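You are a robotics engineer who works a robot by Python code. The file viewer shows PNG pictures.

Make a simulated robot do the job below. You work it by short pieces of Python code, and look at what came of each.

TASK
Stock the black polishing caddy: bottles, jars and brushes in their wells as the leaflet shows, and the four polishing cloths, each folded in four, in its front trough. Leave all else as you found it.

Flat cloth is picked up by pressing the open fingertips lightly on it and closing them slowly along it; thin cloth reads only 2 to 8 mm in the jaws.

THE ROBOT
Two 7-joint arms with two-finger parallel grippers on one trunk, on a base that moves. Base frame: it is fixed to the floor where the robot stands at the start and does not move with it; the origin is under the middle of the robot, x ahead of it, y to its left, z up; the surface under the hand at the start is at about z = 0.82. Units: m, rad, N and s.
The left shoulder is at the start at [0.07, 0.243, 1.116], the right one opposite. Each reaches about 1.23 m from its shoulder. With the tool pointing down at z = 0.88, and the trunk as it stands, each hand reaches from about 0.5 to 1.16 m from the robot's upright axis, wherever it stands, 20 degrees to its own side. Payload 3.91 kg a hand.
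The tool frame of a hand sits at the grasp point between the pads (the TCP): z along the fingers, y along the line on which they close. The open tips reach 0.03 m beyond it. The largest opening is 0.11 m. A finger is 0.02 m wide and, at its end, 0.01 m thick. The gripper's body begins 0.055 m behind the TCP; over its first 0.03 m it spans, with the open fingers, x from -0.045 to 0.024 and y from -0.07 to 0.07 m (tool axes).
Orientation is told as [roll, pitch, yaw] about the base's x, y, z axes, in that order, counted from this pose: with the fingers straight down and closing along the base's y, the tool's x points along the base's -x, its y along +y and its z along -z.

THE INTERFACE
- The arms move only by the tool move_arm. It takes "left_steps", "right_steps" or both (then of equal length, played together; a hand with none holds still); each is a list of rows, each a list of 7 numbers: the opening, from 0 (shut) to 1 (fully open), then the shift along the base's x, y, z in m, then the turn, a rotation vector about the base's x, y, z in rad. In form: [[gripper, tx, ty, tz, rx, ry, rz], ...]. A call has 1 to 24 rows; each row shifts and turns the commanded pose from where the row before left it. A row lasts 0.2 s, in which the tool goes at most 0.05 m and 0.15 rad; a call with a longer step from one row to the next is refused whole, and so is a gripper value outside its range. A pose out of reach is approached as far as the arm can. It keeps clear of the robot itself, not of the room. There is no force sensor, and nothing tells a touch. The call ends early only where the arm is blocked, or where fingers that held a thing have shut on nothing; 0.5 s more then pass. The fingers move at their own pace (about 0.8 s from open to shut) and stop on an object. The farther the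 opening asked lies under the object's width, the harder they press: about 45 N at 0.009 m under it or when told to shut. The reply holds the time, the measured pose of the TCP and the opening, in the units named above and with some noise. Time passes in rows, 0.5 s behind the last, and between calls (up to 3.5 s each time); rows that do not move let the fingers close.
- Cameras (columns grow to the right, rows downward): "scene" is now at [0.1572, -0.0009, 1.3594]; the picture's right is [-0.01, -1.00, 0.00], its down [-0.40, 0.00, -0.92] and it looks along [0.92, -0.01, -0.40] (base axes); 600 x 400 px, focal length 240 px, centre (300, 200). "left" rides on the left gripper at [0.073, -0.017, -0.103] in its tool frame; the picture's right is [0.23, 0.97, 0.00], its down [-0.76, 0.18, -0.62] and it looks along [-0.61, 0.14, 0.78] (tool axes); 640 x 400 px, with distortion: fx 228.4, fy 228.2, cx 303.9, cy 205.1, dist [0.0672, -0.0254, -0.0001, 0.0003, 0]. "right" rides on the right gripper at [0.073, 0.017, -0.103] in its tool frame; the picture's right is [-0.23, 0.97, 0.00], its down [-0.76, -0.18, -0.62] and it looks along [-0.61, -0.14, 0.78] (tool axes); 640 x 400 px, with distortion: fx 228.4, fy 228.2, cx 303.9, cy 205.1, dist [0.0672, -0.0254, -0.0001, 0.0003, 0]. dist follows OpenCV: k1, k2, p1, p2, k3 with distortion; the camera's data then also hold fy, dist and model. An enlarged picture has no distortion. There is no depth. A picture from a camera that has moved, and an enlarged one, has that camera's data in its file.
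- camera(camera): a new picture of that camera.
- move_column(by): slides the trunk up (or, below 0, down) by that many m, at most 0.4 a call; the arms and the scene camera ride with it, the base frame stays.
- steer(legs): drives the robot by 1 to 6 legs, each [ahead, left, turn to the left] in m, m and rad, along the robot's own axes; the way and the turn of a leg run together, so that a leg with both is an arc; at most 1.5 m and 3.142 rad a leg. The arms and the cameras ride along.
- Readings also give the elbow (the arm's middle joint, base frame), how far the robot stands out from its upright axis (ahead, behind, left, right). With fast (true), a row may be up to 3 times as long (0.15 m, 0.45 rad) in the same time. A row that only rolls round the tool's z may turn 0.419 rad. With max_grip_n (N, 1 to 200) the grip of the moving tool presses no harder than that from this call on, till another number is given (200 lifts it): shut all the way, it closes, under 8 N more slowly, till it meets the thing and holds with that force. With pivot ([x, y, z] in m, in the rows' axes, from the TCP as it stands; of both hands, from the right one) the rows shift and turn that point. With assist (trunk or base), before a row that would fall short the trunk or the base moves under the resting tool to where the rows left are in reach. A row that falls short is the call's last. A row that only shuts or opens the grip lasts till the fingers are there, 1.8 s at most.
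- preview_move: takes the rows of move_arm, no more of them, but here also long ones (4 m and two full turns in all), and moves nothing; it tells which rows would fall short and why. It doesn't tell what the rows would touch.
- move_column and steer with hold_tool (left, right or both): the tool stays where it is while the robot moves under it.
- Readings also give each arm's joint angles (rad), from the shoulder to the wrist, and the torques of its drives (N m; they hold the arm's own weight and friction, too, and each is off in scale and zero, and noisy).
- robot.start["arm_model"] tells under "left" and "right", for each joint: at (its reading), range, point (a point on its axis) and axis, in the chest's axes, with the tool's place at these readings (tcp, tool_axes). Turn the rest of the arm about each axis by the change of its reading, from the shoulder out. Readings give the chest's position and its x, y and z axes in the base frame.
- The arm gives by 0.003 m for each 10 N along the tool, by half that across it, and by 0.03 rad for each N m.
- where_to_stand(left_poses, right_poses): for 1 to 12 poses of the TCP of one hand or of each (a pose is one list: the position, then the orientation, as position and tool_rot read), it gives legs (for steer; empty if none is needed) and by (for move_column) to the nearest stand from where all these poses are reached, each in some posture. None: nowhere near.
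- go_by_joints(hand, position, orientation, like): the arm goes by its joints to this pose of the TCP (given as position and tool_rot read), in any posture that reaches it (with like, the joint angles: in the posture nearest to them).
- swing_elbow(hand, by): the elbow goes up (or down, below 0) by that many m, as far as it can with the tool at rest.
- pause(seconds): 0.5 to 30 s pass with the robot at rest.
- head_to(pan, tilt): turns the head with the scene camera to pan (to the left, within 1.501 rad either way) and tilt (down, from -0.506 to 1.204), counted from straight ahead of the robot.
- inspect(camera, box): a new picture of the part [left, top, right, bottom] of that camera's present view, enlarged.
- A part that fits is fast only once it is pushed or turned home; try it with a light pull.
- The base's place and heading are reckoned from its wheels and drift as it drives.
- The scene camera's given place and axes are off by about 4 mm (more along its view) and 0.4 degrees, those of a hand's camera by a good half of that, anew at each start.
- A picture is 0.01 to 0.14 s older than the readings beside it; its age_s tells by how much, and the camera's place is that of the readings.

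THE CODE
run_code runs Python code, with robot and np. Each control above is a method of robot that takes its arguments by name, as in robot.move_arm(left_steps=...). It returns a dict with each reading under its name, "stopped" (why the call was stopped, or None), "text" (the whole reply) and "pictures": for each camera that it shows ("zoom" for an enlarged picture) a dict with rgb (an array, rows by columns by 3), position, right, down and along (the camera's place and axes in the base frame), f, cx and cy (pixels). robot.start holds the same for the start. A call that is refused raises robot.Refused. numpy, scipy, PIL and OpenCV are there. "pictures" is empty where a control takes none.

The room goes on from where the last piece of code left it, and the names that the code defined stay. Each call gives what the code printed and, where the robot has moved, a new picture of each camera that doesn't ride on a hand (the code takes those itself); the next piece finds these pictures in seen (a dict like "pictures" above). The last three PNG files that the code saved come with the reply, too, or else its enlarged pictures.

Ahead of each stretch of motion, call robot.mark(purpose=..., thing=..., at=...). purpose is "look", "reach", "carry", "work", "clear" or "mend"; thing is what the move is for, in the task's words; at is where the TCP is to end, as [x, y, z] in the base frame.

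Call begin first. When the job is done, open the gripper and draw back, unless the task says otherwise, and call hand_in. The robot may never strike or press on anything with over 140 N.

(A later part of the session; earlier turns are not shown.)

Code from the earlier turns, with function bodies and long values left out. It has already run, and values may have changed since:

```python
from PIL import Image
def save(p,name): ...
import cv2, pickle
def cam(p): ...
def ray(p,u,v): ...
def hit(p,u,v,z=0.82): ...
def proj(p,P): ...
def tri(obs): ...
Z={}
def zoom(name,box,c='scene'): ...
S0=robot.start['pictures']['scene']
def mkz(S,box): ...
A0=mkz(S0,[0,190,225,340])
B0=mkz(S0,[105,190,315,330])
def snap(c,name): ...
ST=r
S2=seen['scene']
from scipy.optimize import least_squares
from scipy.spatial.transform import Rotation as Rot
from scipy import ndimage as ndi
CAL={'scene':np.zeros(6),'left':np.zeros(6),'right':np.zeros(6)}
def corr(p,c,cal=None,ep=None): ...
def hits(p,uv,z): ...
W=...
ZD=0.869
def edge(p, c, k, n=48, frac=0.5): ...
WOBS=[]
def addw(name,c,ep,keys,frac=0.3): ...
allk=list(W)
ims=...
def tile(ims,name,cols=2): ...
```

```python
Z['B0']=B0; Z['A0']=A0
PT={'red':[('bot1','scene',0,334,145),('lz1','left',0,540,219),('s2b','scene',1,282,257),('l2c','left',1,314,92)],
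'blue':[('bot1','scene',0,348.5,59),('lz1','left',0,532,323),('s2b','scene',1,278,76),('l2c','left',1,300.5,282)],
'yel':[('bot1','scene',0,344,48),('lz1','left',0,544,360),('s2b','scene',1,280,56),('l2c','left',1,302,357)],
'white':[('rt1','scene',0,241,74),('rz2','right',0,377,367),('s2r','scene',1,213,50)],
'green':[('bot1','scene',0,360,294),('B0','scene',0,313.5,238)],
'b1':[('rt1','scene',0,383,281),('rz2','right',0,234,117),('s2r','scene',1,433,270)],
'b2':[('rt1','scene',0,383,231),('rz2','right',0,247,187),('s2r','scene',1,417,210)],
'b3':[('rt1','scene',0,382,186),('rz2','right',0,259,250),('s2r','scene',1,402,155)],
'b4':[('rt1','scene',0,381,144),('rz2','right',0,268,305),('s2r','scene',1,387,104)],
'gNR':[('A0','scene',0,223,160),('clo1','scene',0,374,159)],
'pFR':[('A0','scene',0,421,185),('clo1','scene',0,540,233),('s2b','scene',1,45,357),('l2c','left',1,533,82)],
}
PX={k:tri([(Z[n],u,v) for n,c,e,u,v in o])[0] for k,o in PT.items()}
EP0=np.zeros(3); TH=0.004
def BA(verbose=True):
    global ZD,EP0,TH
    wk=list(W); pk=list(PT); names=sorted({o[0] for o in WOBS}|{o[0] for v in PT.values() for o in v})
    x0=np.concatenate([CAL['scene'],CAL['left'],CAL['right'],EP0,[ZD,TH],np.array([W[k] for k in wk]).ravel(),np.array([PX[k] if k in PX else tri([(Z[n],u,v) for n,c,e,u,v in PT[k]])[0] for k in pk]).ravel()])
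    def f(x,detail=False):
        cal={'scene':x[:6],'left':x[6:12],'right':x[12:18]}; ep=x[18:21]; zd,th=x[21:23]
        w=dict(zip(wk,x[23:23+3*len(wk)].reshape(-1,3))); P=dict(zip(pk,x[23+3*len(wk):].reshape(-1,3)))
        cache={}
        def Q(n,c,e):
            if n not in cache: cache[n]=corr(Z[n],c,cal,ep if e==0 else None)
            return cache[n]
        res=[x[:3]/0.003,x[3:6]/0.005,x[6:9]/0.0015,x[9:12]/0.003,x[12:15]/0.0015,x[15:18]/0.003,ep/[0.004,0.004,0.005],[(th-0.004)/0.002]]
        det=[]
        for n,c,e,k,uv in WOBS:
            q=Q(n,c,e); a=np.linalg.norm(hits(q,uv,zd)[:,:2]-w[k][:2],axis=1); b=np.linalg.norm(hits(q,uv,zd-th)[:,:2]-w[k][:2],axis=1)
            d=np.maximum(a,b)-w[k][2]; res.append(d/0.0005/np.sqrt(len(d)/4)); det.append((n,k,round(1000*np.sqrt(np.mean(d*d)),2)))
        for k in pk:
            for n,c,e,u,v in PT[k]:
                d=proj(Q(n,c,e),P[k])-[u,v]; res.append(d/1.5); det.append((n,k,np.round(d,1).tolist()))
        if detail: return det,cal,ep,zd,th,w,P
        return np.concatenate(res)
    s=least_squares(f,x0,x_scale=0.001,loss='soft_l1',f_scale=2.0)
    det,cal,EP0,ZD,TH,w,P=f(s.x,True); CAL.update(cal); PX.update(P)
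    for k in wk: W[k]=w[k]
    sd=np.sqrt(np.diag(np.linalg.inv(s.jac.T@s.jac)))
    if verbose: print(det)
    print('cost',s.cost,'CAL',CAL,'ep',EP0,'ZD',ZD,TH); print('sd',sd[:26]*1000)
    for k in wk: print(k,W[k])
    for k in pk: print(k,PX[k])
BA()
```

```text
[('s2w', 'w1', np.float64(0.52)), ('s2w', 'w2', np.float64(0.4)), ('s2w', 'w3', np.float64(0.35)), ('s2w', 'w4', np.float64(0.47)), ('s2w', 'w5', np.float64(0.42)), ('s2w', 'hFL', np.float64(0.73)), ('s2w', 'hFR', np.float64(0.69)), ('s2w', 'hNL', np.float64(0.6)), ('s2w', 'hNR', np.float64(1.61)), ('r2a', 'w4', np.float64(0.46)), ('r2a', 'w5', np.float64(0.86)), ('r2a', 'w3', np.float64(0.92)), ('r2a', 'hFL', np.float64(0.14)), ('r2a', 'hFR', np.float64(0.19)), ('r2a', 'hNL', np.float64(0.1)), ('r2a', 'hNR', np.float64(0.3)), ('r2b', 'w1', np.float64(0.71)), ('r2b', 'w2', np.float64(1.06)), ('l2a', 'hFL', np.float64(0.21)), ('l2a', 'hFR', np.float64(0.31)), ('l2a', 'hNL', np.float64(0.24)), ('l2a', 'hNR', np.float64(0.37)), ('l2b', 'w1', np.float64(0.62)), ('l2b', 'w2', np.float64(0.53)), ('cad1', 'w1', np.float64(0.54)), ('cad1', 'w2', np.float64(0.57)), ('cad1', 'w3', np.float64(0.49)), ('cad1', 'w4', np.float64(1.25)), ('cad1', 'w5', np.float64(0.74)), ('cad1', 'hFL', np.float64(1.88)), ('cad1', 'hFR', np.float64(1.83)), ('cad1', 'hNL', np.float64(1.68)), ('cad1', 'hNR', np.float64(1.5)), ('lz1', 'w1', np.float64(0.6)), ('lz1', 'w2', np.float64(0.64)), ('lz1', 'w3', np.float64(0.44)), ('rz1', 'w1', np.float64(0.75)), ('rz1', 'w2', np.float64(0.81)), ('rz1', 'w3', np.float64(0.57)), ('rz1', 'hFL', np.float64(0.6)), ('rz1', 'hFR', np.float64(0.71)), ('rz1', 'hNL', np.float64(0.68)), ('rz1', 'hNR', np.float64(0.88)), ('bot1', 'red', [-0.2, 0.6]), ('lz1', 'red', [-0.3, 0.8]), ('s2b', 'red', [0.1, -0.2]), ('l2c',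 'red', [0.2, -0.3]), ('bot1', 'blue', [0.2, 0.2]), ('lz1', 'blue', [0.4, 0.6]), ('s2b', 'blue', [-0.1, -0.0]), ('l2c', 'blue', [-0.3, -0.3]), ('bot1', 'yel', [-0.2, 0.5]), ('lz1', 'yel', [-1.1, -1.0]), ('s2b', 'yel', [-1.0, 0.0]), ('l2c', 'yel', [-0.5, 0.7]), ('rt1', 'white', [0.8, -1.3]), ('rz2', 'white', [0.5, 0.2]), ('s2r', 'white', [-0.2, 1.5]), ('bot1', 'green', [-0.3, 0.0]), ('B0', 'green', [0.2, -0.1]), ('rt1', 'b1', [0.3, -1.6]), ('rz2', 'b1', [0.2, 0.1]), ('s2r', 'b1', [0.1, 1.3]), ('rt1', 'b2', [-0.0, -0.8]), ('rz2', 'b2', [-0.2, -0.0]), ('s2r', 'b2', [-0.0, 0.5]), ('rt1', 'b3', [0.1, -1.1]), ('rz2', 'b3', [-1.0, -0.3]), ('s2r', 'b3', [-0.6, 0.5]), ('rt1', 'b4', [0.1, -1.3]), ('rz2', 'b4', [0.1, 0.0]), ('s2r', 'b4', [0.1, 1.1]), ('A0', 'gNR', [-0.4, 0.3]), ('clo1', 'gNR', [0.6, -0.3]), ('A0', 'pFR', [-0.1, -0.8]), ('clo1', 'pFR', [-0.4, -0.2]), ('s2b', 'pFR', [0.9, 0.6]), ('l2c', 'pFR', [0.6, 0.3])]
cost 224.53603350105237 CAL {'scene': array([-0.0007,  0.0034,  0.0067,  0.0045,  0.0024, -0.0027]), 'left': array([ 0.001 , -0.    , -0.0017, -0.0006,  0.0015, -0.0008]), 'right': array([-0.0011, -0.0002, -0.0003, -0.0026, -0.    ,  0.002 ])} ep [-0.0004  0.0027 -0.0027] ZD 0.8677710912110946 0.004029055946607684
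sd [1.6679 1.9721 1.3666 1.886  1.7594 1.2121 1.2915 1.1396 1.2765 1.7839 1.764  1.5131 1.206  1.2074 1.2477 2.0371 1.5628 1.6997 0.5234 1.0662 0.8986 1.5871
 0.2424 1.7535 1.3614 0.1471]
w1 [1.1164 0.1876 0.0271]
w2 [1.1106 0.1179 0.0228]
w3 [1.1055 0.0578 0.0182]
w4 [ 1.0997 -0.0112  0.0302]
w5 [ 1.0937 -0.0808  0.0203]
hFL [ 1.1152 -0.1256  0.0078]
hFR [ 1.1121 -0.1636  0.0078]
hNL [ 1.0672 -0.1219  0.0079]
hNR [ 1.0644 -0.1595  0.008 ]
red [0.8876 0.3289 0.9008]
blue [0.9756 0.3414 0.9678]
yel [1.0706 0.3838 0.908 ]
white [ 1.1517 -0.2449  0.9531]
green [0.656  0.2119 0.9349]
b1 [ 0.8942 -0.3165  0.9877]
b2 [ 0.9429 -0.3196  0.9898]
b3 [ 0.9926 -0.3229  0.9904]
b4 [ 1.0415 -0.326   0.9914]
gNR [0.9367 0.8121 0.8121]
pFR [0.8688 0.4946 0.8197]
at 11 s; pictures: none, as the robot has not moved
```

```python
def circ(q,c,r,z,n=60):
    return np.array([proj(q,[c[0]+r*np.cos(a),c[1]+r*np.sin(a),z]) for a in np.linspace(0,2*np.pi,n)])
def over(name,c,items,gain=1.5,scale=1):
    q=corr(Z[name],c); im=np.ascontiguousarray(np.clip(np.asarray(q['rgb'],float)*gain,0,255).astype(np.uint8))
    if scale!=1: im=cv2.resize(im,None,fx=scale,fy=scale,interpolation=cv2.INTER_CUBIC)
    for cc,r,z,col in items:
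        cv2.polylines(im,[((circ(q,cc,r,z)*scale+(scale-1)/2)*16).astype(np.int32)],True,col,1,cv2.LINE_AA,4)
    return im
RED=(255,0,0);GRN=(0,255,0);CYA=(0,255,255);YEL=(255,255,0)
it=[(PX['blue'],.025,.82,GRN),(PX['blue'],.025,.928,GRN),(PX['blue'],.011,.968,GRN),(PX['red'],.019,.82,GRN),(PX['red'],.019,.9,GRN),(PX['yel'],.029,.82,CYA),(PX['yel'],.029,.908,CYA),(PX['white'],.021,.82,GRN),(PX['white'],.021,.918,GRN),(PX['green'],.0165,.82,RED),(PX['green'],.0165,.905,RED),(PX['green'],.01,.935,RED)]
it+=[(PX[b],.007,.875,GRN) for b in ['b1','b2','b3','b4']]+[(PX[b],.008,PX[b][2],GRN) for b in ['b1','b2','b3','b4']]
tile([over('s2b','scene',it),over('s2r','scene',it),over('s2g','scene',it),over('l2b','left',[(W[k],W[k][2],z,c) for k in ['w1','w2'] for z,c in [(ZD,RED),(.824,GRN)]],2.5)],'t1.png')
print('leaflet top',tri([(corr(S0,'scene'),261,210.5),(corr(S2,'scene'),273.5,203.5)]),tri([(corr(S0,'scene'),425,211),(corr(S2,'scene'),443.5,210.5)]))
R0=np.array([[-1,0,0],[0,1,0],[0,0,-1.]])
def RR(o): return o if isinstance(o,Rot) else Rot.from_euler('xyz',o)
CMD={}
def sync(r,hands=('left','right')):
    for h in hands: CMD[h]=dict(p=np.array(r[h+'_position'],float),R=RR(r[h+'_tool_rot']),g=CMD[h]['g'] if h in CMD else 1.0)
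sync(ST)
def wp(p=None,o=None,g=None,v=0.045,b=0.04,w=0.13): return dict(p=p,o=o,g=g,v=v,b=b,w=w)
def dense(h,wps):
    c=CMD[h]; P=[c['p']];Rs=[c['R']];G=[c['g']]
    for w in wps:
        P.append(P[-1] if w['p'] is None else np.array(w['p'],float)); Rs.append(Rs[-1] if w['o'] is None else RR(w['o'])); G.append(G[-1] if w['g'] is None else w['g']/0.11)
    n=len(wps); L=[np.linalg.norm(P[i+1]-P[i]) for i in range(n)]
    bl=[0]+[min(wps[i]['b'],0.5*L[i],0.5*L[i+1]) for i in range(n-1)]+[0]
    out=[];t=0;last=None
    for i in range(n):
        dr=(Rs[i+1]*Rs[i].inv()).as_rotvec()
        for s in np.linspace(0,1,61)[(1 if i else 0):]:
            p=P[i]+s*(P[i+1]-P[i])
            if L[i]>1e-6:
                u=(P[i+1]-P[i])/L[i]
                if s*L[i]<bl[i]:
                    k=0.5+0.5*s*L[i]/bl[i]; a=P[i]-bl[i]*(P[i]-P[i-1])/L[i-1]; p=(1-k)**2*a+2*k*(1-k)*P[i]+k*k*(P[i]+bl[i]*u)
                elif (1-s)*L[i]<bl[i+1]:
                    k=0.5-0.5*(1-s)*L[i]/bl[i+1]; e=P[i+1]+bl[i+1]*(P[i+2]-P[i+1])/L[i+1]; p=(1-k)**2*(P[i+1]-bl[i+1]*u)+2*k*(1-k)*P[i+1]+k*k*e
            R=Rot.from_rotvec(s*dr)*Rs[i]; g=G[i]+s*(G[i+1]-G[i])
            if last is not None:
                t+=max(np.linalg.norm(p-last[0])/wps[i]['v'],np.linalg.norm(dr)/60/wps[i]['w'],abs(g-last[2])/0.3,1e-6)
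            last=(p,R,g); out.append((t,p,R,g))
    return out
def rows_of(h,d,N):
    T=np.array([o[0] for o in d]); PP=np.array([o[1] for o in d]); GG=np.array([o[3] for o in d])
    from scipy.spatial.transform import Slerp
    sl=Slerp(T,Rot.concatenate([o[2] for o in d]))
    w=np.ones(N)
    if N>3: w[0]=w[-1]=0.5
    ts=np.clip(np.cumsum(w)/w.sum()*T[-1],0,T[-1]); p0,Rp=CMD[h]['p'],CMD[h]['R']; rows=[]
    for t in ts:
        p=np.array([np.interp(t,T,PP[:,j]) for j in range(3)]); R=sl(t)
        rows.append([float(np.clip(np.interp(t,T,GG),0,1))]+list(map(float,p-p0))+list(map(float,(R*Rp.inv()).as_rotvec()))); p0,Rp=p,R
    return rows
def plan(left=None,right=None):
    D={h:dense(h,w) for h,w in (('left',left),('right',right)) if w}
    T=max(d[-1][0] for d in D.values()); N=int(np.ceil(T-1e-6)); N=max(N+(1 if N>=3 else 0),1)
    return {h:rows_of(h,d,N) for h,d in D.items()}
def show(r,hs=('left','right')):
    for h in hs: print(h,'p',r[h+'_position'],'rot',r[h+'_tool_rot'],'w',r[h+'_grip_width'],'err',np.round(1000*(np.array(r[h+'_position'])-CMD[h]['p']),1),'elb',r[h+'_elbow'])
    print('t',r['time_s'],'stopped',r['stopped'])
def run(rows,quiet=False,**kw):
    global ST
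    N=len(next(iter(rows.values()))); k=int(np.ceil(N/24)); cuts=np.linspace(0,N,k+1).round().astype(int)
    for a,b in zip(cuts[:-1],cuts[1:]):
        r=robot.move_arm(**{h+'_steps':v[a:b] for h,v in rows.items()},**kw); ST=r
        for h,v in rows.items():
            for x in v[a:b]:
                CMD[h]['p']=CMD[h]['p']+x[1:4]; CMD[h]['R']=Rot.from_rotvec(x[4:7])*CMD[h]['R']; CMD[h]['g']=x[0]
        if r['stopped']:
            print('STOPPED',r['text']); sync(r,list(rows)); raise RuntimeError('stopped')
    if not quiet: show(r,list(rows))
    return r
def go(left=None,right=None,quiet=False,**kw): return run(plan(left,right),quiet,**kw)
def grip(left=None,right=None,**kw):
    return run({h:[[g/0.11,0,0,0,0,0,0]] for h,g in (('left',left),('right',right)) if g is not None},**kw)
def prev(left=None,right=None):
    a={}
    for h,ws in (('left',left),('right',right)):
        if not ws: continue
        p,R=CMD[h]['p'],CMD[h]['R']; rows=[]
        for w in ws:
            p2=p if w['p'] is None else np.array(w['p'],float); R2=R if w['o'] is None else RR(w['o'])
            rows.append([1.0]+list(map(float,p2-p))+list(map(float,(R2*R.inv()).as_rotvec()))); p,R=p2,R2
        print(h,robot.preview_move(**{h+'_steps':rows})['text'])
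prev(left=[wp([.9756,.3414,1.02],[0,0,0]),wp([.9756,.3414,.92]),wp([.9756,.3414,1.0]),wp([1.116,.188,1.0]),wp([1.116,.188,.92]),wp([1.116,.188,1.03]),wp([.656,.212,1.0]),wp([.656,.212,.9]),wp([.656,.212,1.0]),wp([1.105,.058,1.0],[0,0,1.3]),wp([1.105,.058,.9]),wp([1.094,-.08,.9])],
     right=[wp([1.152,-.245,1.03],[0,0,0]),wp([1.152,-.245,.91]),wp([1.152,-.245,1.0]),wp([1.11,.118,1.0],[0,0,1.5]),wp([1.11,.118,.91])])
```

```text
leaflet top (array([0.7219, 0.0919, 1.0814]), [array([0.3, 0. ]), array([-0.3,  0. ])]) (array([ 0.7234, -0.3334,  1.0781]), [array([-0.5,  0.1]), array([0.6, 0. ])])
left every row is in reach
right right hand would fall short: row 4, 5 (row 4: joint 7 at its end (1 is at the shoulder); short by 0.22 m and 0.908 rad; another posture of the arm reaches the last pose; with assist the robot looks for a place from which the rows are in reach)
at 11 s; pictures: scene, t1.png
```

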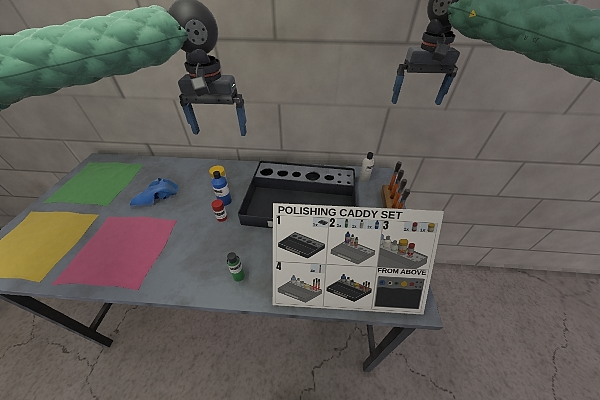

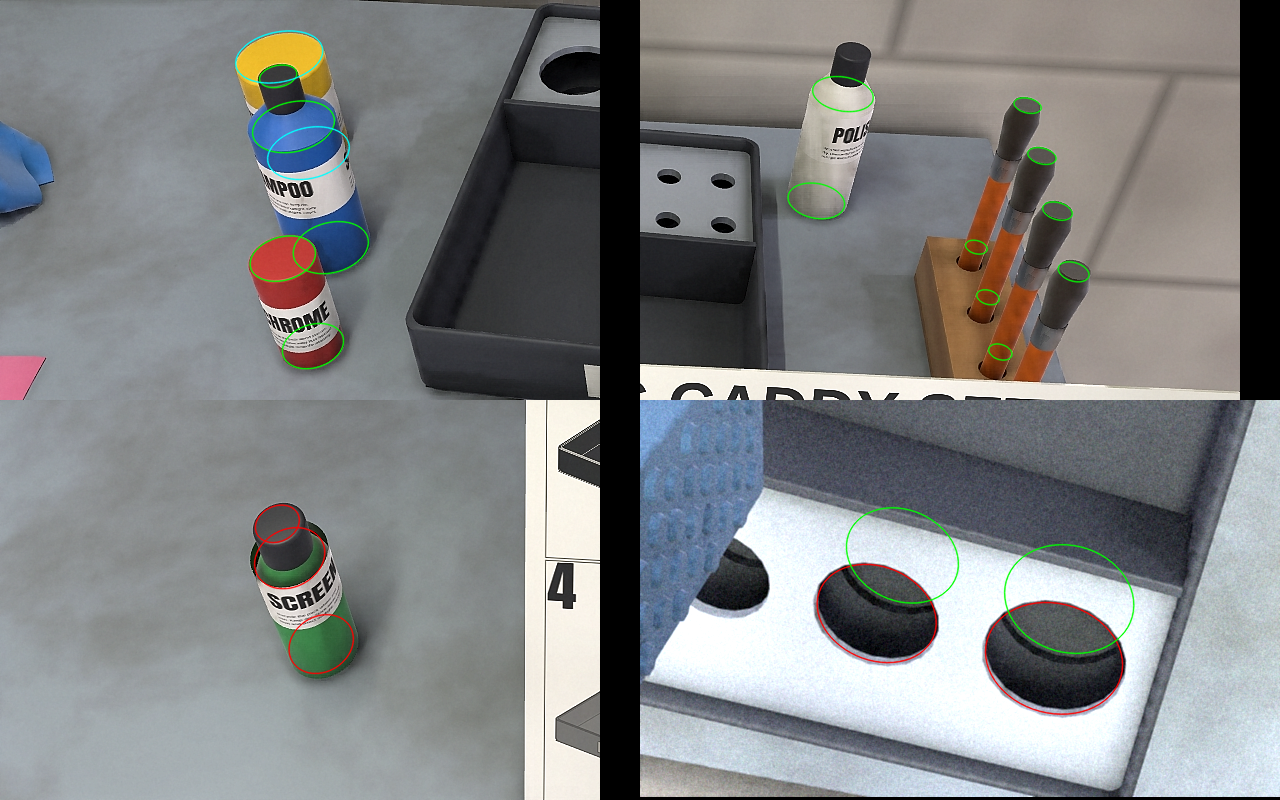

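```python
q=corr(S2,'scene'); print('wall',hit(q,500,271,0),hit(q,590,281,0))
robot.mark(purpose='reach',thing='green bottle (left hand), white bottle (right hand)',at=[0.655,0.212,0.99])
go(left=[wp([0.655,0.212,1.06],[0,0,0],0.065,b=0.06),wp([0.655,0.212,0.99])],right=[wp([1.152,-0.245,1.09],[0,0,0],0.065,b=0.06),wp([1.152,-0.245,1.02])])
snap('left','l3'); snap('right','r3')
```

```text
wall [ 1.2    -1.3387  0.    ] [ 1.156  -1.9032  0.    ]
left p [0.6542, 0.2117, 0.9911] rot [-0.004, -0.005, 0.002] w 0.065 err [-0.8 -0.3  1.1] elb [0.52, 0.692, 1.259]
right p [1.151, -0.2451, 1.0216] rot [0.002, -0.002, -0.002] w 0.0648 err [-1.  -0.1  1.6] elb [0.704, -0.489, 1.275]
t 14.4 stopped None
at 14 s; pictures: scene, l3.png, r3.png
```

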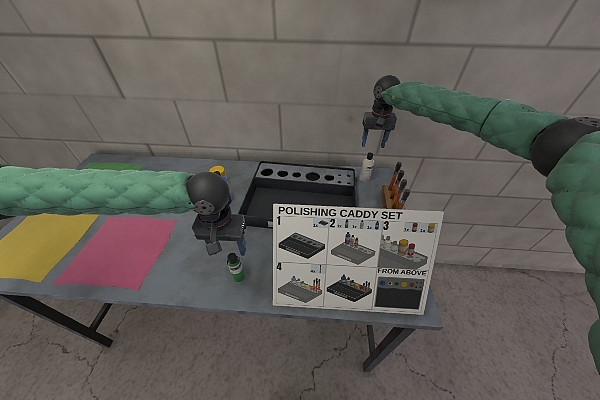

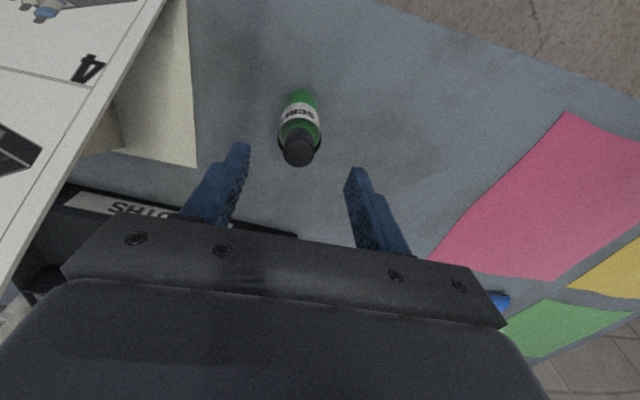

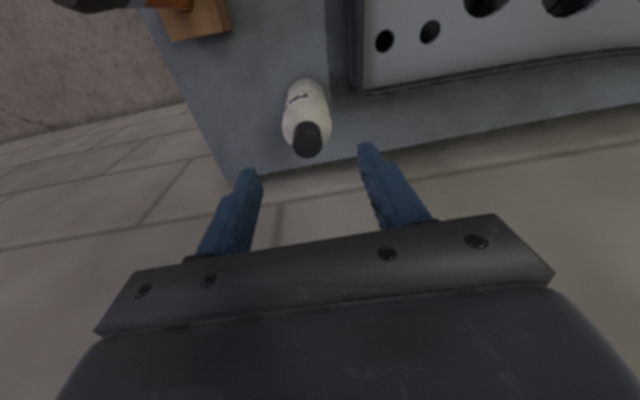

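```python
zoom('l3a',[220,80,380,180],'left'); zoom('r3a',[225,68,385,168],'right'); zoom('r3b',[350,0,470,75],'right')
it=[(PX['white'],.021,.82,GRN),(PX['white'],.021,.918,GRN),(PX['white'],.011,PX['white'][2],GRN),(PX['green'],.0165,.82,RED),(PX['green'],.0175,.905,RED),(PX['green'],.01,.935,RED)]
tile([over('l3a','left',it[3:],2),over('r3a','right',it[:3],2),addw('r3b','right',1,['hFL','hFR'],0.4)],'t1.png')
```

```text
at 14 s; pictures: r3a.png, r3b.png, t1.png
```

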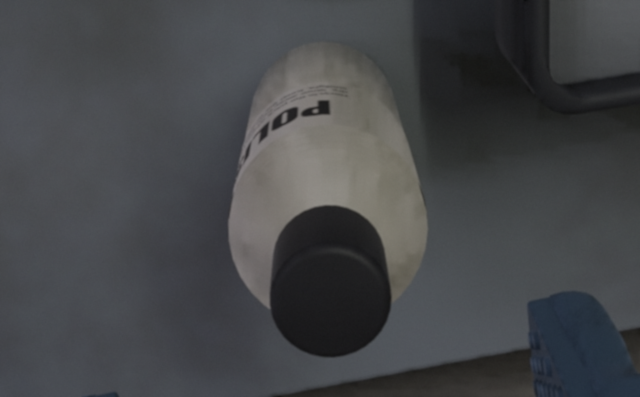

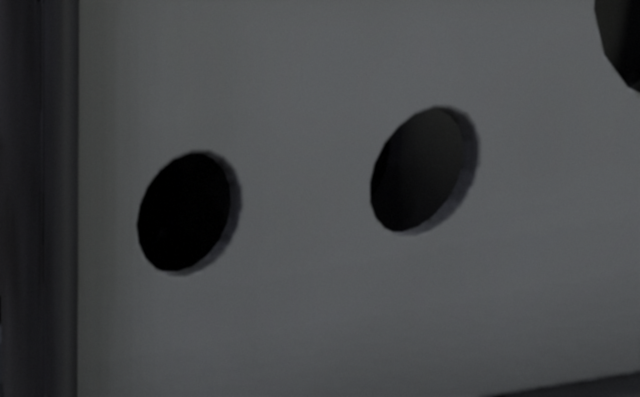

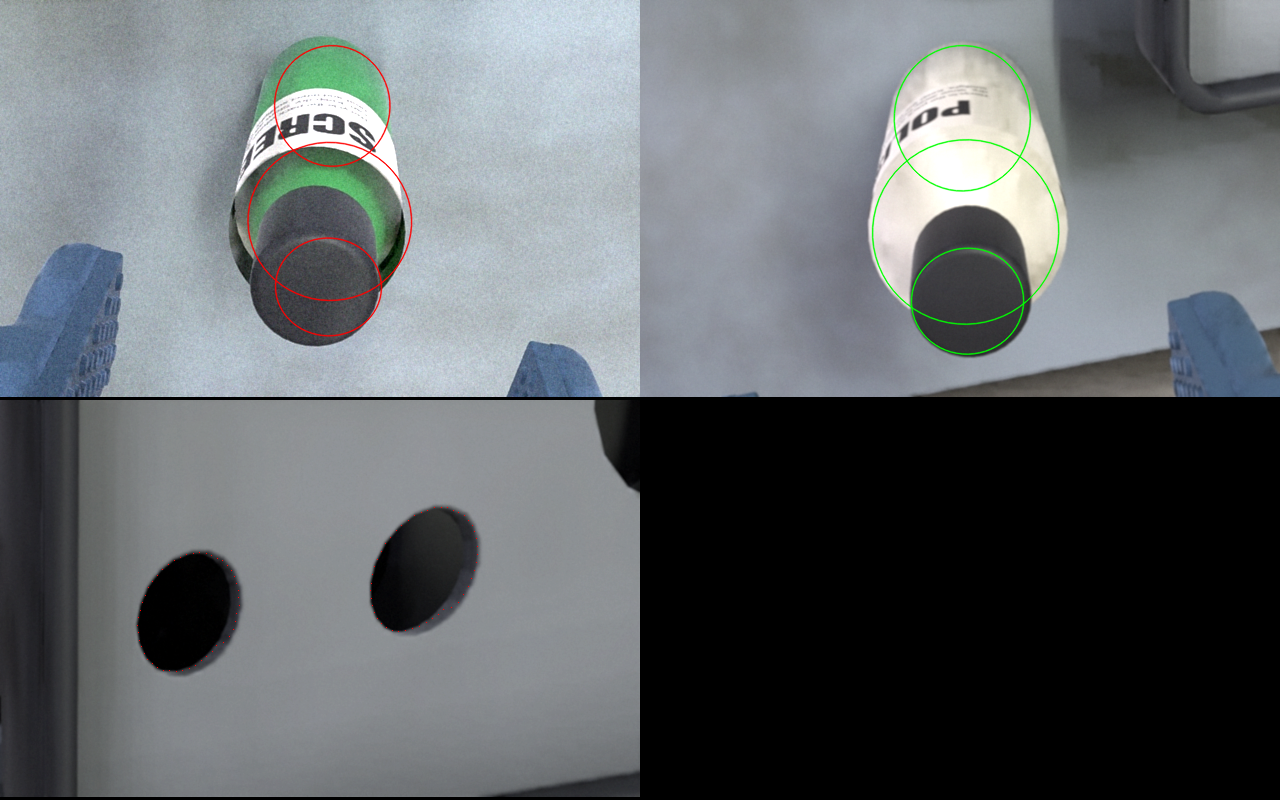

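```python
WOBS=[o for o in WOBS if o[0]!='r3b']
PT['green']+=[('l3a','left',1,316,291),('s2g','scene',1,279.5,121.5)]
PT['white']+=[('r3a','right',1,331,300)]
addw('r3b','right',1,['hFL','hFR'],0.15)
BA(False)
```

```text
cost 233.14101141212944 CAL {'scene': array([ 0.0002,  0.0025,  0.0071,  0.0031,  0.0009, -0.0028]), 'left': array([ 0.0015, -0.0002, -0.0023,  0.0014,  0.0019, -0.0011]), 'right': array([-0.0005, -0.0008,  0.0002,  0.0001,  0.0015,  0.0017])} ep [ 0.0003  0.0023 -0.0026] ZD 0.8688782149077617 0.0041966317764370676
sd [1.5722 1.6757 1.3013 1.5234 1.5067 1.0552 1.202  1.0648 1.2191 1.2473 1.4961 1.2688 1.114  1.193  1.1978 1.0342 0.8022 1.6242 0.2775 0.9431 0.8467 1.3522
 0.233  1.2174 1.1728 0.1361]
w1 [1.114  0.1879 0.0271]
w2 [1.1083 0.1183 0.0227]
w3 [1.1032 0.0584 0.0182]
w4 [ 1.0974 -0.0104  0.0302]
w5 [ 1.0916 -0.0799  0.0203]
hFL [ 1.1128 -0.1244  0.0079]
hFR [ 1.1098 -0.1623  0.0079]
hNL [ 1.0651 -0.1208  0.0079]
hNR [ 1.0624 -0.1583  0.0081]
red [0.8858 0.3286 0.9021]
blue [0.9737 0.3411 0.9688]
yel [1.068  0.3834 0.9092]
white [ 1.1503 -0.243   0.9533]
green [0.6551 0.21   0.9373]
b1 [ 0.8932 -0.3152  0.9884]
b2 [ 0.9418 -0.3181  0.9905]
b3 [ 0.9912 -0.3214  0.9911]
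b4 [ 1.0399 -0.3244  0.992 ]
gNR [0.935  0.8112 0.8128]
pFR [0.8668 0.4938 0.8214]
at 14 s; pictures: none, as the robot has not moved
```

```python
CMD['left']['p']+=np.array([-0.0006,-0.0002,0.0008]); CMD['right']['p']+=np.array([-0.0008,0,0.0012])
robot.mark(purpose='reach',thing='green bottle (left hand), white bottle (right hand)',at=[0.655,0.21,0.903])
go(left=[wp([0.655,0.21,0.903],g=0.056,v=0.03)],right=[wp([1.1505,-0.2435,0.913],g=0.06,v=0.03)])
grip(left=0.024,right=0.034)
zoom('l4a',[184,80,424,230],'left'); zoom('r4a',[184,80,424,230],'right')
print(ST['left_joint torques'],ST['right_joint torques'])
```

```text
left p [0.6552, 0.2098, 0.9034] rot [0.002, -0.002, 0.002] w 0.057 err [ 0.2 -0.2  0.4] elb [0.528, 0.68, 1.22]
right p [1.1499, -0.2434, 0.9129] rot [0.0, 0.002, -0.003] w 0.0608 err [-0.6  0.1 -0.1] elb [0.707, -0.47, 1.226]
t 16.0 stopped None
left p [0.6546, 0.2102, 0.903] rot [-0.002, -0.002, 0.002] w 0.035 err [-0.4  0.2  0. ] elb [0.526, 0.681, 1.22]
right p [1.1497, -0.2429, 0.913] rot [-0.002, 0.004, -0.003] w 0.0443 err [-0.8  0.6  0. ] elb [0.707, -0.47, 1.226]
t 17.4 stopped None
[28.21, 6.12, 14.04, 7.55, 0.13, -0.34, -0.28] [67.06, -1.21, 12.29, -2.24, -0.33, 0.23, 0.09]
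at 17 s; pictures: scene, l4a.png, r4a.png
```

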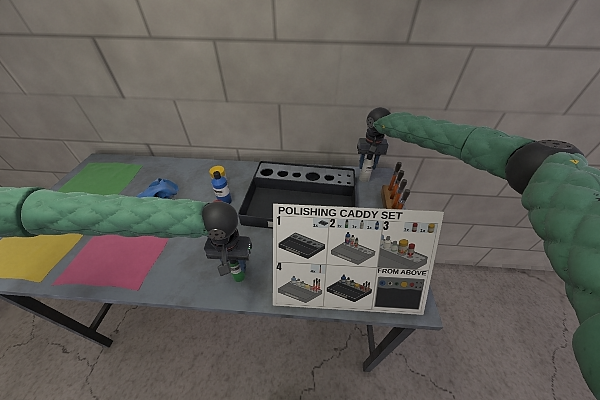

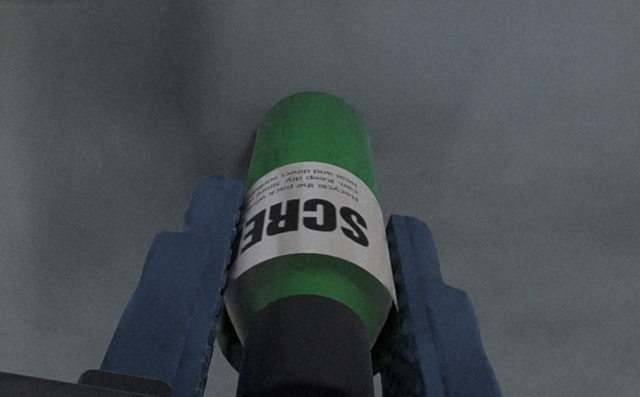

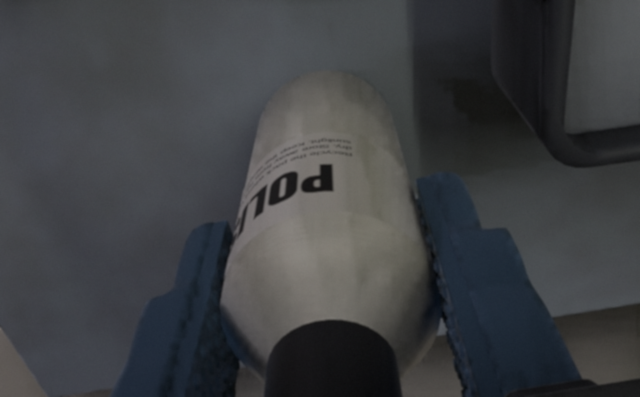

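```python
robot.mark(purpose='carry',thing='green bottle',at=[1.103,0.058,0.964])
go(left=[wp([0.655,0.21,1.0],b=0.05),wp([0.86,0.19,1.0],b=0.1),wp([1.103,0.0584,1.0],b=0.025),wp([1.103,0.0584,0.964],v=0.025)],
   right=[wp([1.1505,-0.2435,1.015],b=0.03),wp([1.12,-0.2,1.015],[0,0,-0.5])])
snap('left','l5'); zoom('l5a',[224,60,384,160],'left'); zoom('s5',[250,140,350,207])
```

```text
left p [1.1026, 0.0593, 0.9637] rot [0.002, 0.0, 0.002] w 0.035 err [-0.4  0.9 -0.3] elb [0.7341, 0.407, 1.239]
right p [1.1199, -0.1993, 1.0155] rot [0.002, 0.003, -0.499] w 0.0443 err [-0.1  0.7  0.5] elb [0.703, -0.492, 1.275]
t 21.6 stopped None
at 22 s; pictures: scene, l5.png, l5a.png, s5.png
```

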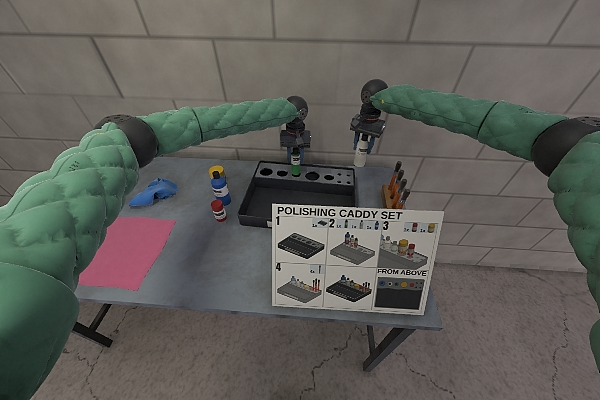

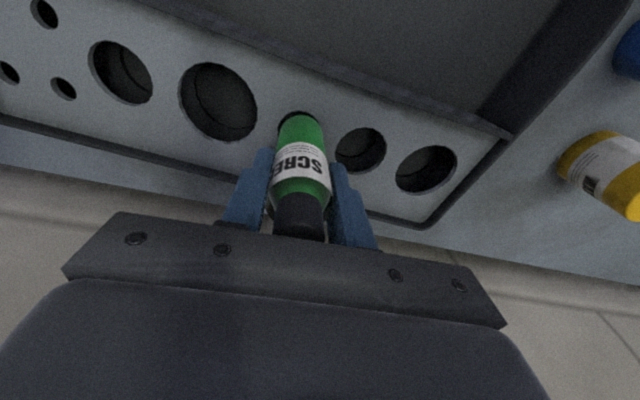

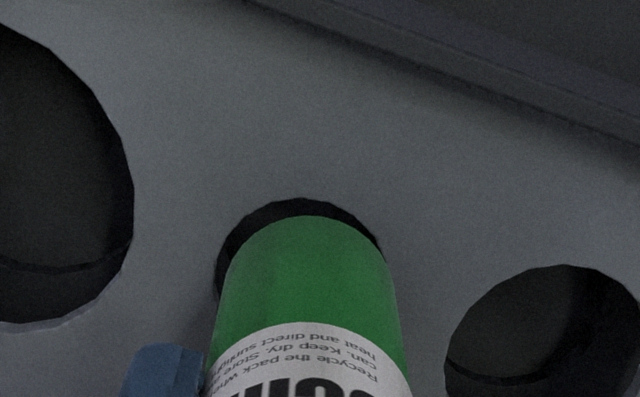

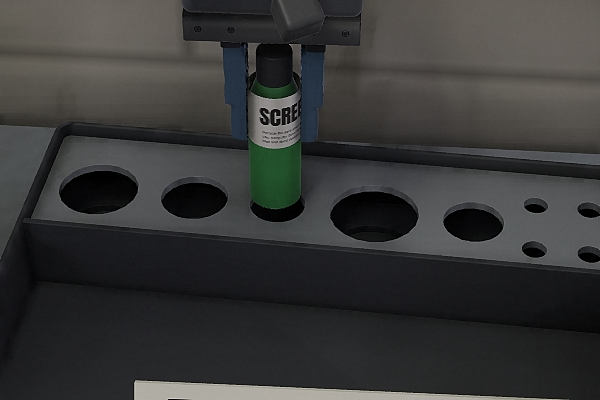

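```python
def edge2(p,c,k,n=40,amax=95,cen=None):
    # the near rim of the opening (top edge against the dark inside), at the steepest fall
    q=corr(p,c); g=ndi.gaussian_filter(np.asarray(p['rgb'],float).mean(2),1.0); H,Wd=g.shape
    x,y,r=W[k]; a0=np.arctan2(q['position'][1]-y,q['position'][0]-x); pts=[]
    for a in a0+np.radians(np.linspace(-amax,amax,n)):
        uv=np.array([proj(q,[x+s*np.cos(a),y+s*np.sin(a),ZD]) for s in (r+0.004,r-0.0025)])
        if uv.min()<1 or uv[:,0].max()>Wd-2 or uv[:,1].max()>H-2: continue
        uv=uv[0]+np.linspace(0,1,100)[:,None]*(uv[1]-uv[0])
        v=ndi.map_coordinates(g,[uv[:,1],uv[:,0]],order=1); d=np.gradient(ndi.gaussian_filter1d(v,2)); i=np.argmin(d)
        if 3<i<96 and v[:10].mean()>1.3*v[-10:].mean(): pts.append(uv[i])
    return np.array(pts)
def addw2(name,c,keys,amax=95,ep=1,store=True):
    p=Z[name]; im=np.ascontiguousarray(np.clip(np.asarray(p['rgb'],float)*1.8,0,255).astype(np.uint8))
    for k in keys:
        e=edge2(p,c,k,amax=amax)
        if len(e)<8: print('skip',name,k); continue
        if store: WOBS.append((name,c,ep,k,e))
        for u,v in e: cv2.circle(im,(int(round(u)),int(round(v))),1,(255,0,0),-1)
    return im
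zoom('l5b',[80,35,272,155],'left'); zoom('l5c',[325,110,470,200],'left'); zoom('l5d',[0,0,170,106],'left')
ims=[addw2('l5a','left',['w3'],60),addw2('l5b','left',['w4','w5']),addw2('l5c','left',['w1','w2']),addw2('l5d','left',['hNL','hFL'])]
tile(ims,'t1.png')
# older views: keep the same kind of edge for all
old=[(o[0],o[1],o[2],o[3]) for o in WOBS if not o[0].startswith('l5')]
WOBS=[o for o in WOBS if o[0].startswith('l5')]
for n,c,e,k in old:
    if e==0 and k[0]=='h': continue
    pts=edge2(Z[n],c,k) if e==1 else None
    if e==0:
        Z[n+'_e']=corr(Z[n],c,{c:np.zeros(6)},EP0); pts=edge2(Z[n+'_e'],c,k)
    if len(pts)>8: WOBS.append((n,c,e,k,pts))
BA(False)
```

```text
cost 36.848042161980615 CAL {'scene': array([-0.0006,  0.0008,  0.0062,  0.0001,  0.0026, -0.0045]), 'left': array([ 0.0022, -0.0009, -0.0012,  0.0017, -0.0006, -0.0002]), 'right': array([-0.002 ,  0.0007,  0.    ,  0.0032,  0.0003,  0.0017])} ep [ 0.0005  0.0004 -0.0002] ZD 0.8672995873596412 0.0015096978119485804
sd [1.6372 1.7146 1.235  1.5662 1.4614 1.0009 1.2183 1.0017 1.0719 0.7493 0.4616 1.0665 1.1635 1.0653 1.0974 1.1471 0.8082 1.4927 0.2709 1.2759 1.1559 1.2183
 0.8081 0.976  1.2083 0.1591]
w1 [1.114  0.1873 0.028 ]
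w2 [1.1083 0.1175 0.0235]
w3 [1.1034 0.0576 0.0189]
w4 [ 1.0979 -0.0113  0.0311]
w5 [ 1.0924 -0.0812  0.0212]
hFL [ 1.1129 -0.126   0.0083]
hFR [ 1.11   -0.1639  0.0084]
hNL [ 1.0651 -0.1221  0.0084]
hNR [ 1.0621 -0.16    0.0085]
red [0.8863 0.3287 0.8995]
blue [0.9744 0.3412 0.9663]
yel [1.0697 0.3839 0.9055]
white [ 1.1514 -0.2449  0.952 ]
green [0.6557 0.2104 0.9347]
b1 [ 0.8935 -0.3166  0.9885]
b2 [ 0.9422 -0.3195  0.9905]
b3 [ 0.9916 -0.3227  0.991 ]
b4 [ 1.0404 -0.3256  0.9918]
gNR [0.9306 0.8085 0.8118]
pFR [0.8678 0.4949 0.8171]
at 22 s; pictures: l5c.png, l5d.png, t1.png
```

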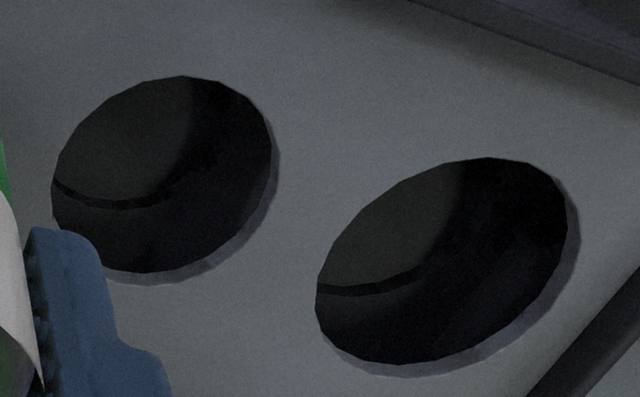

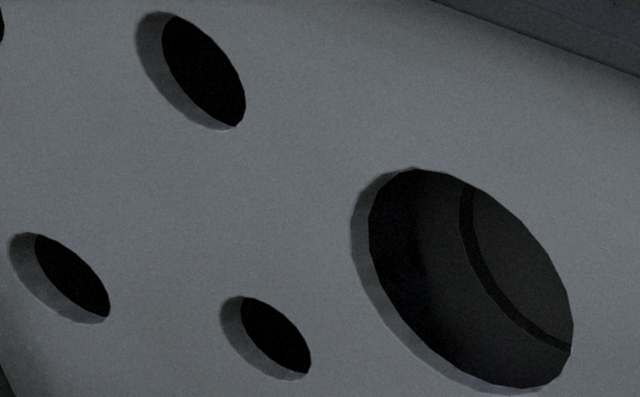

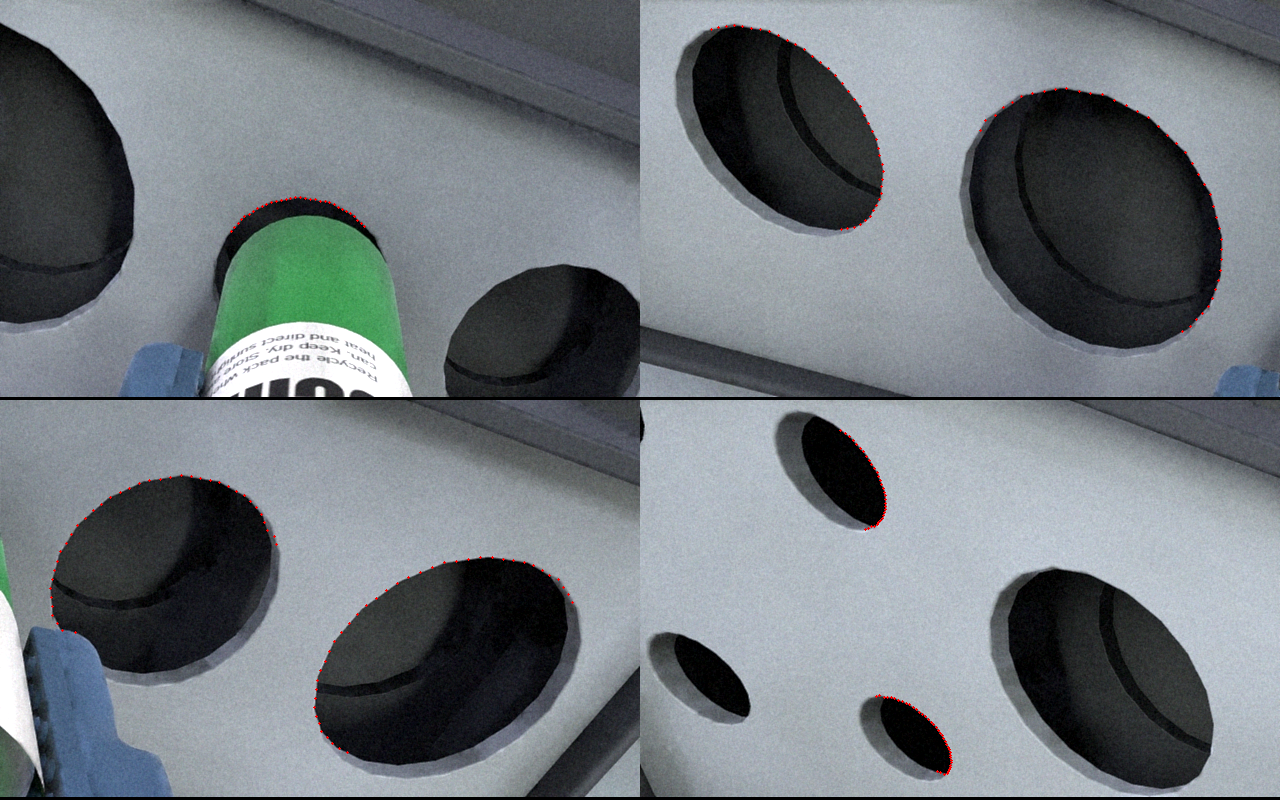

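```python
def arc(name,c,cen,r,amax=70,n=30,band=0.0025):
    p=Z[name]; q=corr(p,c); g=np.stack([ndi.gaussian_filter(np.asarray(p['rgb'],float)[...,i],1.0) for i in range(3)]); H,Wd=g.shape[1:]
    a0=np.arctan2(q['position'][1]-cen[1],q['position'][0]-cen[0]); pts=[]
    for a in a0+np.radians(np.linspace(-amax,amax,n)):
        uv=np.array([proj(q,[cen[0]+s*np.cos(a),cen[1]+s*np.sin(a),cen[2]]) for s in (r+band,r-band)])
        if uv.min()<1 or uv[:,0].max()>Wd-2 or uv[:,1].max()>H-2: continue
        uv=uv[0]+np.linspace(0,1,100)[:,None]*(uv[1]-uv[0])
        v=np.array([ndi.map_coordinates(gg,[uv[:,1],uv[:,0]],order=1) for gg in g]); d=np.gradient(ndi.gaussian_filter1d(v.max(0),2))
        i=np.argmax(d)
        if 2<i<97: pts.append(uv[i])
    return np.array(pts)
def fitc(name,c,pts,cen,r,free=False):
    P=hits(corr(Z[name],c),pts,cen[2])[:,:2]
    s=least_squares(lambda x:np.linalg.norm(P-x[:2],axis=1)-(x[2] if free else r),[cen[0],cen[1],r],loss='soft_l1',f_scale=0.0002)
    return s.x,np.std(s.fun)
def dots(name,*ptss,gain=1.8):
    im=np.ascontiguousarray(np.clip(np.asarray(Z[name]['rgb'],float)*gain,0,255).astype(np.uint8))
    for pts,col in zip(ptss,[RED,CYA,YEL,GRN]):
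        for u,v in pts: cv2.circle(im,(int(round(u)),int(round(v))),1,col,-1)
    return im
def align(h,name,k,drop,r,amax=65,wmax=60,sname=None,off=(0,0)):
    tcp=np.array(ST[h+'_position']); ims=[]
    for nm,c in [(name,h)]+([(sname,'scene')] if sname else []):
        cen=tcp-[0,0,drop]+[off[0],off[1],0]
        for _ in range(2):
            a=arc(nm,c,cen,r,amax); x,sd=fitc(nm,c,a,cen,r); cen=np.array([x[0],x[1],cen[2]])
        e=edge2(Z[nm],c,k,amax=wmax); w,sw=fitc(nm,c,e,[W[k][0],W[k][1],ZD],W[k][2])
        print(nm,'foot',x,'sd',round(sd*1000,2),'free',fitc(nm,c,a,cen,r,True)[0],'well',w,round(sw*1000,2),'model',W[k][:2],'shift mm',1000*(w[:2]-x[:2]),'foot-tcp',1000*(x[:2]-tcp[:2]))
        ims.append(dots(nm,a,e))
    tile(ims,'t1.png')
align('left','l5a','w3',0.903-0.818,0.0177,sname='s5')
```

```text
l5a foot [1.1017 0.0591 0.0177] sd 0.1 free [1.1023 0.0592 0.0181] well [1.1034 0.0575 0.0189] 0.1 model [1.1034 0.0576] shift mm [ 1.6487 -1.5603] foot-tcp [-0.8585 -0.2405]
s5 foot [1.1026 0.0592 0.0177] sd 0.14 free [1.1025 0.0592 0.0176] well [1.1033 0.0578 0.0189] 0.13 model [1.1034 0.0576] shift mm [ 0.6332 -1.3773] foot-tcp [ 0.0172 -0.0996]
at 22 s; pictures: t1.png
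```

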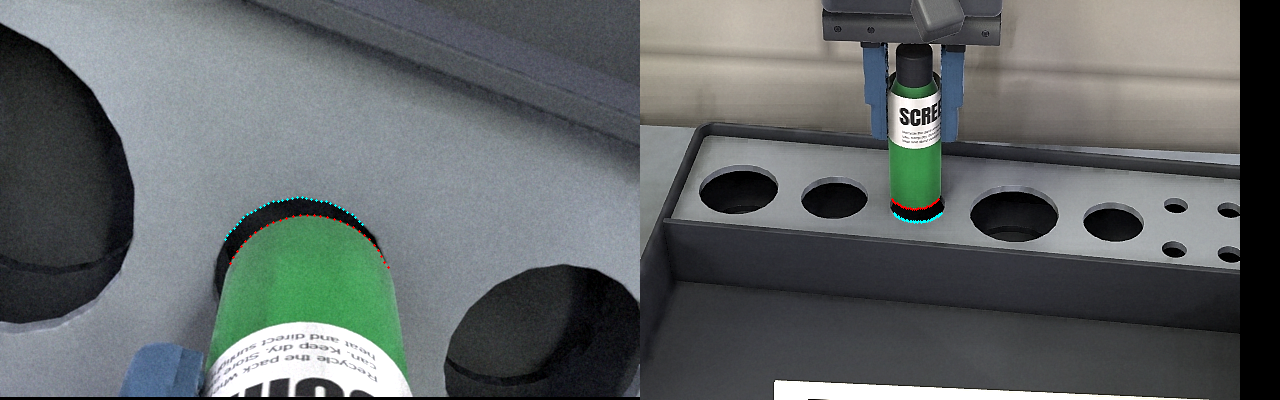

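```python
def insert(h,shift,z1,z2):
    p=CMD[h]['p']; x,y=p[0]+shift[0],p[1]+shift[1]; t0=np.array(ST[h+'_joint torques']); e0=ST[h+'_position'][2]-p[2]
    go(**{h:[wp([x,y,p[2]-0.003],v=0.01,b=0.0),wp([x,y,z1],v=0.008)]})
    print('dtorque',np.array(ST[h+'_joint torques'])-t0)
    if ST[h+'_position'][2]-z1-e0>0.002: raise RuntimeError('does not enter')
    go(**{h:[wp([x,y,z2],v=0.015)]})
    print('dtorque',np.array(ST[h+'_joint torques'])-t0)
insert('left',[0.0017,-0.0015],0.947,0.908)
zoom('l6a',[184,80,424,230],'left'); zoom('s6',[250,140,350,207])
```

```text
left p [1.1038, 0.0578, 0.947] rot [0.002, 0.0, 0.002] w 0.035 err [-0.9  0.9  0. ] elb [0.735, 0.402, 1.235]
t 22.9 stopped None
dtorque [1.06 1.24 0.   0.18 0.   0.09 0.03]
left p [1.1043, 0.0574, 0.9081] rot [0.002, 0.0, 0.002] w 0.035 err [-0.4  0.5  0.1] elb [0.733, 0.394, 1.213]
t 24.7 stopped None
dtorque [ 0.28  1.07 -0.8   0.74  0.01  0.14 -0.04]
at 25 s; pictures: scene, l6a.png, s6.png
```

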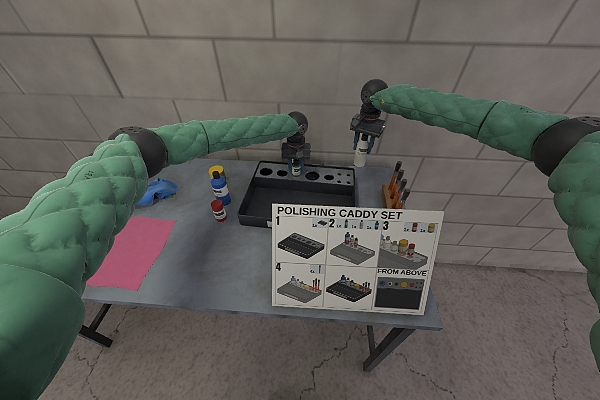

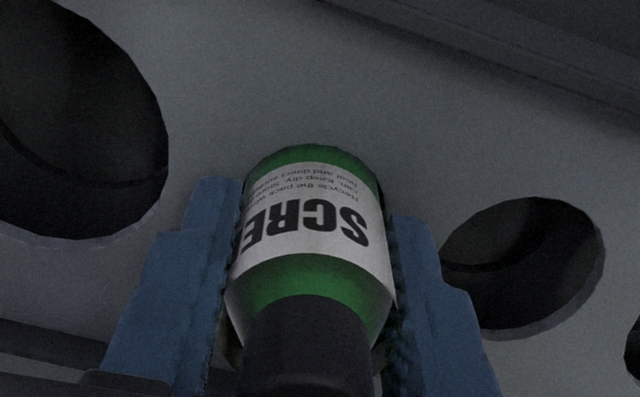

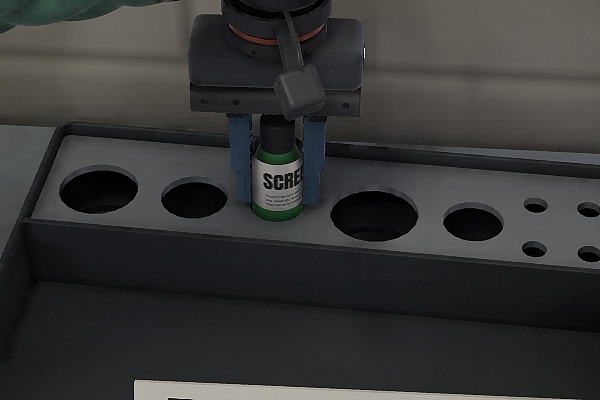

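```python
def merge(a,b,da=0,db=0):
    out={}
    for rows,d in ((a,da),(b,db)):
        for h,v in rows.items(): out[h]=[[CMD[h]['g'],0,0,0,0,0,0]]*d+v
    N=max(len(v) for v in out.values())
    for h,v in out.items(): out[h]=v+[[v[-1][0],0,0,0,0,0,0]]*(N-len(v))
    return out
def release(h,g,dz=-0.0015):
    run({h:[[CMD[h]['g'],0,0,dz,0,0,0],[g/0.11,0,0,0,0,0,0]]},quiet=True)
robot.mark(purpose='clear',thing='green bottle',at=[1.104,0.057,1.02])
release('left',0.05)
robot.mark(purpose='carry',thing='white bottle (right hand); left hand reaches for the blue bottle',at=[1.108,0.1175,0.974])
p=CMD['left']['p']
a=plan(left=[wp([p[0],p[1],1.035],b=0.04),wp([0.9744,0.3412,1.035],g=0.075)])
b=plan(right=[wp([1.11,-0.06,1.055],[0,0,-0.7],b=0.05),wp([1.1085,0.1172,1.055],[0,0,-0.85],b=0.028),wp([1.1085,0.1172,0.974],v=0.03)])
run(merge(a,b,0,4))
zoom('r7a',[224,60,384,160],'right'); zoom('s7',[240,140,340,207]); zoom('l7a',[224,60,384,160],'left')
align('right','r7a','w2',0.913-0.819,0.0224,sname='s7')
tile([over('l7a','left',[(PX['blue'],.0267,.819,GRN),(PX['blue'],.0267,.926,GRN),(PX['blue'],.0125,PX['blue'][2],GRN)],2)],'t2.png',1)
```

```text
left p [0.9738, 0.3411, 1.035] rot [-0.002, 0.003, 0.0] w 0.076 err [-0.6 -0.1  0. ] elb [0.575, 0.653, 1.287]
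right p [1.1082, 0.1204, 0.974] rot [-0.002, 0.002, -0.846] w 0.0443 err [-0.3  3.2  0. ] elb [0.76, -0.25, 1.246]
t 29.5 stopped None
r7a foot [1.1086 0.118  0.0224] sd 0.11 free [1.1089 0.1176 0.0229] well [1.1089 0.1163 0.0235] 0.11 model [1.1083 0.1175] shift mm [ 0.2465 -1.7292] foot-tcp [ 0.4189 -2.3627]
s7 foot [1.1084 0.12   0.0224] sd 0.17 free [1.1082 0.12   0.0222] well [1.1082 0.1178 0.0235] 0.24 model [1.1083 0.1175] shift mm [-0.2231 -2.196 ] foot-tcp [ 0.2434 -0.4079]
at 30 s; pictures: scene, l7a.png, t1.png, t2.png
```

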